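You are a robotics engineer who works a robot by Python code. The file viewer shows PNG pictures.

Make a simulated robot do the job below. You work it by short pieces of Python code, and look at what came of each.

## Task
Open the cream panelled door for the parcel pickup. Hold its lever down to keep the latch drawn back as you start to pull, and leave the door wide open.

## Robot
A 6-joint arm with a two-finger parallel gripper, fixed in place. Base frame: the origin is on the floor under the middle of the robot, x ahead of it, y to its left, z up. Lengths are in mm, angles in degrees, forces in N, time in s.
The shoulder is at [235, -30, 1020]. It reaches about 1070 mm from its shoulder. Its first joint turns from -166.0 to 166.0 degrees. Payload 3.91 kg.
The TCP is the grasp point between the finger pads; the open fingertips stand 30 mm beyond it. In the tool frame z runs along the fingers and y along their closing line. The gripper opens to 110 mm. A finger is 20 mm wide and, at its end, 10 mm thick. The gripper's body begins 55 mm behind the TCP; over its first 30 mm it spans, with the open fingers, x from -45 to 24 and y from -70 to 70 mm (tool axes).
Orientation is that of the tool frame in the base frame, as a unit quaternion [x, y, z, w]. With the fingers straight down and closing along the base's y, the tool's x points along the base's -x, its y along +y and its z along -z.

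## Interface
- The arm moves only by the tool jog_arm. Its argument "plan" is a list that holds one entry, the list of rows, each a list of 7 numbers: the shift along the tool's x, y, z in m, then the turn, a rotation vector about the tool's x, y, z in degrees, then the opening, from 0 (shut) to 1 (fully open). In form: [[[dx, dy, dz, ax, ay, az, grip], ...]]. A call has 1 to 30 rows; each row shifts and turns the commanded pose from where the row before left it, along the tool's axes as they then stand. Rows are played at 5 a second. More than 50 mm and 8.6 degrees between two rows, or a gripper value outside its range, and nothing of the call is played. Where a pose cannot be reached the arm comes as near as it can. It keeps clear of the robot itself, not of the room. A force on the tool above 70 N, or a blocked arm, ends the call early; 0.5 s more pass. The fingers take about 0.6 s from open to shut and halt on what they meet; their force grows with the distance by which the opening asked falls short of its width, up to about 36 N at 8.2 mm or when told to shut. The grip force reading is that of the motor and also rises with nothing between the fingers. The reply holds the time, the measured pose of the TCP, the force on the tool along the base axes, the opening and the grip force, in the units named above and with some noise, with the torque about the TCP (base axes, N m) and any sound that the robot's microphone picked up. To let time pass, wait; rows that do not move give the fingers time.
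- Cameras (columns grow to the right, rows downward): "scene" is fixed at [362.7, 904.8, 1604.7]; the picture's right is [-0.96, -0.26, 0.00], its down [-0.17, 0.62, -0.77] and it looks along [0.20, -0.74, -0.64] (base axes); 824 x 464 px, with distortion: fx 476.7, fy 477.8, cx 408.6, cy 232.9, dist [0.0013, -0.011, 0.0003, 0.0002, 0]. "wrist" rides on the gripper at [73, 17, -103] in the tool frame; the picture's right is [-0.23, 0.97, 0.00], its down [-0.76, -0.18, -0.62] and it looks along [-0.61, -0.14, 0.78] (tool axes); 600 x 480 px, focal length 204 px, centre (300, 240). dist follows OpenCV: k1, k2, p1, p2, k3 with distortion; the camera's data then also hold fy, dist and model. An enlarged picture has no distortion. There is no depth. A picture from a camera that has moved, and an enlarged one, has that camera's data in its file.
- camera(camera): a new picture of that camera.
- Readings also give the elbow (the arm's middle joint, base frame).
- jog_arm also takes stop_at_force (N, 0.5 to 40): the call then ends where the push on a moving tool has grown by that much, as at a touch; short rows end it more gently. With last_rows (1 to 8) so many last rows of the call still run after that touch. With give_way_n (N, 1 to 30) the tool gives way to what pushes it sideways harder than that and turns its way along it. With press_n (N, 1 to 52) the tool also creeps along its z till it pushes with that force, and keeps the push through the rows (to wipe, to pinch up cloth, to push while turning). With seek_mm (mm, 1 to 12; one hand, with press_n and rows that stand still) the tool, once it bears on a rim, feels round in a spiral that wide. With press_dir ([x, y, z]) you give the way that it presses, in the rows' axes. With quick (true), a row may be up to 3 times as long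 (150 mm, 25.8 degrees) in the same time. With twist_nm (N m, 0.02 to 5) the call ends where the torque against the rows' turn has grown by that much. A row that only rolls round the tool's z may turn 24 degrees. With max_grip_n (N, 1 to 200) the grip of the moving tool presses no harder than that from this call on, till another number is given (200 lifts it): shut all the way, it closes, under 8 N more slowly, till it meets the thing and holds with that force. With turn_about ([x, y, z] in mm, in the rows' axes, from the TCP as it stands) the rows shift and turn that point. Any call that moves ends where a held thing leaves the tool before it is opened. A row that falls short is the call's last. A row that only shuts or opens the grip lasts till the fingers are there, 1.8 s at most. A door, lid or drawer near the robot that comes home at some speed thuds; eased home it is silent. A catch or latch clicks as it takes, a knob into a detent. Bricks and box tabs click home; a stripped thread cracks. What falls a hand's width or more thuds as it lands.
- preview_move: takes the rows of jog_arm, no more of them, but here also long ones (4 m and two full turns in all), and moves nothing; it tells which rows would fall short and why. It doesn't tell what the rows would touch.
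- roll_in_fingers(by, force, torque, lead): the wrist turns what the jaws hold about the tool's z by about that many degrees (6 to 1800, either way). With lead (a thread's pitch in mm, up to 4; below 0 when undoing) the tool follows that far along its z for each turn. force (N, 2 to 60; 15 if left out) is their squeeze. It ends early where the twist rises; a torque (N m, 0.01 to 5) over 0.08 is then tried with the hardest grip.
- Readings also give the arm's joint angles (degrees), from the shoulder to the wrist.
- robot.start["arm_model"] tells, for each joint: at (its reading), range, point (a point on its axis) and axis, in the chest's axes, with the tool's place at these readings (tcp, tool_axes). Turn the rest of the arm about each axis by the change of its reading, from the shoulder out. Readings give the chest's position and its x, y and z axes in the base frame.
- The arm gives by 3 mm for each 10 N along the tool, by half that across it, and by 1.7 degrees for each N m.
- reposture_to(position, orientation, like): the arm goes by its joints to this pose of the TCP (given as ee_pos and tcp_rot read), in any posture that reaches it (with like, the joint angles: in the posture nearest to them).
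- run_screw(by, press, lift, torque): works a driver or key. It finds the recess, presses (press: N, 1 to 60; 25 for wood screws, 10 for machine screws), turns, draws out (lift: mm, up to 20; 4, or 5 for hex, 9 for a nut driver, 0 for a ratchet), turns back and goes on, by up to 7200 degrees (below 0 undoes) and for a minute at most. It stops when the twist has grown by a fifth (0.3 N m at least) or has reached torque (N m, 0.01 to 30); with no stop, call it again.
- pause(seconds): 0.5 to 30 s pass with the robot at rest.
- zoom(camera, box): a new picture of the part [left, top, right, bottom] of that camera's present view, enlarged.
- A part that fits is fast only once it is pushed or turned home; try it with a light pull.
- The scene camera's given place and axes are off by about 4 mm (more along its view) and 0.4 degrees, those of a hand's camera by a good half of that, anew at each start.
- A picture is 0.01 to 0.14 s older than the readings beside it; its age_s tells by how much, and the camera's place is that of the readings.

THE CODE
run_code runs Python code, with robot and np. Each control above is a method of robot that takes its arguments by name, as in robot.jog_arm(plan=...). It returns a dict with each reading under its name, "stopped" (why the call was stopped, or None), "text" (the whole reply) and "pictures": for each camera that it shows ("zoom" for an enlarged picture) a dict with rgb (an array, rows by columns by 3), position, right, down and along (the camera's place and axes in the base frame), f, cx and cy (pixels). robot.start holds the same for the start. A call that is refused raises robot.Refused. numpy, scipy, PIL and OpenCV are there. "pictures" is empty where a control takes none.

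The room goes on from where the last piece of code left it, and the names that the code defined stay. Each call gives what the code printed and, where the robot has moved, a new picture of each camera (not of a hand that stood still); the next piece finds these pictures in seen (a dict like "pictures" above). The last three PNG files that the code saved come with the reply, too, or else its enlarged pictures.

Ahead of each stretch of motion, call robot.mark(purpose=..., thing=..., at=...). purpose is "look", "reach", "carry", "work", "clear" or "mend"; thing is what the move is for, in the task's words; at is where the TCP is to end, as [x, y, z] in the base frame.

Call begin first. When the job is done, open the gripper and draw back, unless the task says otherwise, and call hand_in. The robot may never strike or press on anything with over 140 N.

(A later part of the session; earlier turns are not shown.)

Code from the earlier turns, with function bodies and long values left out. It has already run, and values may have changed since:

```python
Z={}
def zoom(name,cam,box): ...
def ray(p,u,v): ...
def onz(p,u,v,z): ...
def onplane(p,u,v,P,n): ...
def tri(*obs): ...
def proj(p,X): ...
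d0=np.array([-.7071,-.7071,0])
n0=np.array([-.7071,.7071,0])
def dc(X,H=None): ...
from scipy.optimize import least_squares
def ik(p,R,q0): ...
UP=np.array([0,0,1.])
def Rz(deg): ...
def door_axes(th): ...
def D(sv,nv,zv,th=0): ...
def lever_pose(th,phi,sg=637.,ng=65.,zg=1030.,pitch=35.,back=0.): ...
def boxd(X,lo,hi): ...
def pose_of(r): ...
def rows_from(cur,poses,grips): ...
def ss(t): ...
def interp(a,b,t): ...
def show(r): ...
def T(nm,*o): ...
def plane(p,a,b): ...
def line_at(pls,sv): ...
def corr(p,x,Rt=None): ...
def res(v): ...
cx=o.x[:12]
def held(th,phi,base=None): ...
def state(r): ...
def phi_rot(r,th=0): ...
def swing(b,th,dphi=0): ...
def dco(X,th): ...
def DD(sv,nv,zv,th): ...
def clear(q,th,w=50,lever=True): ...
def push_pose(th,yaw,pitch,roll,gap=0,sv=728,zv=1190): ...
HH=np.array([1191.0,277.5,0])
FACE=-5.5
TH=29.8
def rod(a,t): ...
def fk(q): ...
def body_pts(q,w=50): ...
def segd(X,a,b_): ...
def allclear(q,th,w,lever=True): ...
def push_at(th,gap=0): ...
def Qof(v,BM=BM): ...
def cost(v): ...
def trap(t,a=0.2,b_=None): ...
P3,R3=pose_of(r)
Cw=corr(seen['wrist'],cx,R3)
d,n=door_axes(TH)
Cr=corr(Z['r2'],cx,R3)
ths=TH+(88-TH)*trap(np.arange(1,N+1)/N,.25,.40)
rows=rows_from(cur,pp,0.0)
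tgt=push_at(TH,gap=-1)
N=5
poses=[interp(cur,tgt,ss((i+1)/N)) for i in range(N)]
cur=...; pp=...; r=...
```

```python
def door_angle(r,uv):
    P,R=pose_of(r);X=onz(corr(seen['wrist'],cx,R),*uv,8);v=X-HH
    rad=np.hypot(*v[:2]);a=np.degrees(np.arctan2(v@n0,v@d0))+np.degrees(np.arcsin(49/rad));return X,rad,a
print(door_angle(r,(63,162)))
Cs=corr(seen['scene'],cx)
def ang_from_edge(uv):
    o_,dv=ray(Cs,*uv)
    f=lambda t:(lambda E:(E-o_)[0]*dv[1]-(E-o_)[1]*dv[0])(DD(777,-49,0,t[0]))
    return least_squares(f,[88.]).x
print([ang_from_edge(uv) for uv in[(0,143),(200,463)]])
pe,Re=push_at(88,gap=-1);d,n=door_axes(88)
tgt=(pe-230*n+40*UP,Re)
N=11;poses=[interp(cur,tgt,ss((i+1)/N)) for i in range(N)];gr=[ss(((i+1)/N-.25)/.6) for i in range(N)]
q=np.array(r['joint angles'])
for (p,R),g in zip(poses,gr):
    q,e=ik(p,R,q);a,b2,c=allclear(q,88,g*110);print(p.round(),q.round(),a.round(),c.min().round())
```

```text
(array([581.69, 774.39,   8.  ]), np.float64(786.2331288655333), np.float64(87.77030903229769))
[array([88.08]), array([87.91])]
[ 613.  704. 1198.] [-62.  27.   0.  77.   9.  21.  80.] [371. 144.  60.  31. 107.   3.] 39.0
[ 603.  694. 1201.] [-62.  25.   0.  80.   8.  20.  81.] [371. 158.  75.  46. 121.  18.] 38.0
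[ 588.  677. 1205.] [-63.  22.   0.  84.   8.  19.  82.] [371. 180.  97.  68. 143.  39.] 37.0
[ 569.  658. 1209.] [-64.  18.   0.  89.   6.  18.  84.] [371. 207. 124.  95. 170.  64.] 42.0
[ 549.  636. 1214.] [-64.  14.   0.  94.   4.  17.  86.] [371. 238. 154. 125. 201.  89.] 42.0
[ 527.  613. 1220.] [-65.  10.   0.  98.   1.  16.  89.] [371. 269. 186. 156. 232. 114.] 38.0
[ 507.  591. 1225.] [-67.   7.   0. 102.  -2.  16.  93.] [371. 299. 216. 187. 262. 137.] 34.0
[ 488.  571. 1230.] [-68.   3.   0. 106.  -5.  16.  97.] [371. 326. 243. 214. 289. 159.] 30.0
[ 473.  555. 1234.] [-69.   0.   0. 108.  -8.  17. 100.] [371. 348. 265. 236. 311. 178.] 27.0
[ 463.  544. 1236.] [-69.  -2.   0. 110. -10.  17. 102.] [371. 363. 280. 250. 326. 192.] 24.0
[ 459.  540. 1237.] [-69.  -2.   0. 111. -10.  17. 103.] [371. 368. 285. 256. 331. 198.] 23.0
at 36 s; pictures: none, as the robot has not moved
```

```python
tgt=(pe-220*n-80*d+35*UP,Re)
poses=[interp(cur,tgt,ss((i+1)/N)) for i in range(N)]
q=np.array(r['joint angles']);mn=[]
for (p,R),g in zip(poses,gr):
    q,e=ik(p,R,q);a,b2,c=allclear(q,88,g*110);mn.append((a.min().round(),c.min().round()))
print(q,mn)
robot.mark(purpose='clear',thing='cream panelled door',at=[float(x) for x in tgt[0]])
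r=robot.jog_arm(plan=[rows_from(cur,poses,gr)]);show(r);cur=tgt;print(r['text'])
```

```text
[-59.1   -3.94   0.   113.04  19.23  16.99  68.34] [(np.float64(3.0), np.float64(40.0)), (np.float64(17.0), np.float64(41.0)), (np.float64(38.0), np.float64(42.0)), (np.float64(61.0), np.float64(50.0)), (np.float64(85.0), np.float64(55.0)), (np.float64(108.0), np.float64(57.0)), (np.float64(130.0), np.float64(58.0)), (np.float64(151.0), np.float64(60.0)), (np.float64(169.0), np.float64(61.0)), (np.float64(182.0), np.float64(62.0)), (np.float64(188.0), np.float64(62.0))]
rows 11 max step 32.18724118864061 3.0765619745723155e-13
{'stopped': None, 'clock': 38.9, 'ee_pos': [523.6, 490.7, 1236.5], 'tcp_rot': [0.19, 0.866, 0.454, 0.091], 'contact_force': [0.5, 0.5, -0.1], 'moment': [0.01, 0.01, -0.05], 'gripper_width': 110.2, 'gripper_force': 0.0, 'joint angles': [-58.9, -4.6, 0.0, 113.3, 20.7, 17.2, 66.9]}
clock: 38.9
ee_pos: [523.6, 490.7, 1236.5]
tcp_rot: [0.19, 0.866, 0.454, 0.091]
contact_force: [0.5, 0.5, -0.1]
moment: [0.01, 0.01, -0.05]
gripper_width: 110.2
gripper_force: 0.0
joint angles: [-58.9, -4.6, 0.0, 113.3, 20.7, 17.2, 66.9]
elbow: [240.7, -22.0, 1451.0]
joints allow a turn about the tool's z of: [100.0, -240.0]
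chest position: [234.5, -0.9, 1019.4]
chest axes: [[1.0, 0.0, -0.0001], [0.0, 1.0, 0.0], [0.0001, 0.0, 1.0]]
at 39 s; pictures: scene, wrist
```

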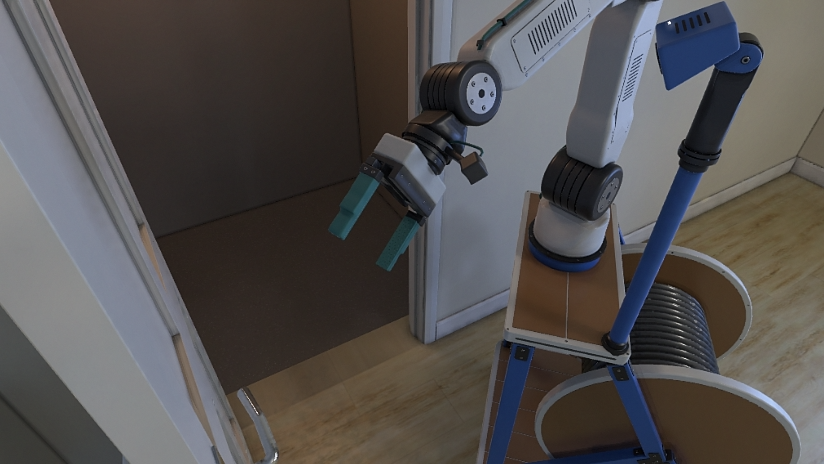

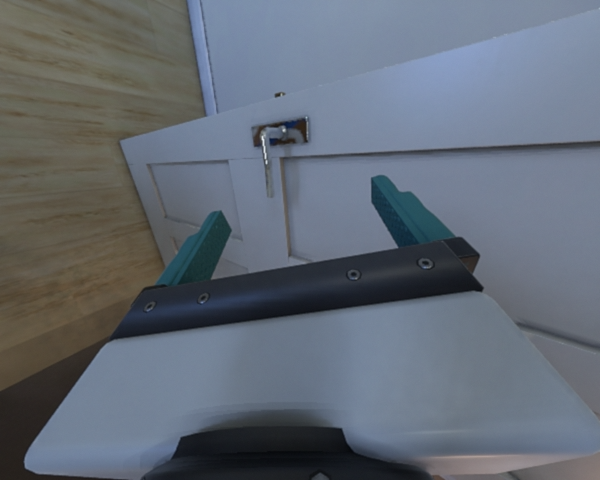

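Request:
hand_in()

```text
Handed in.
```

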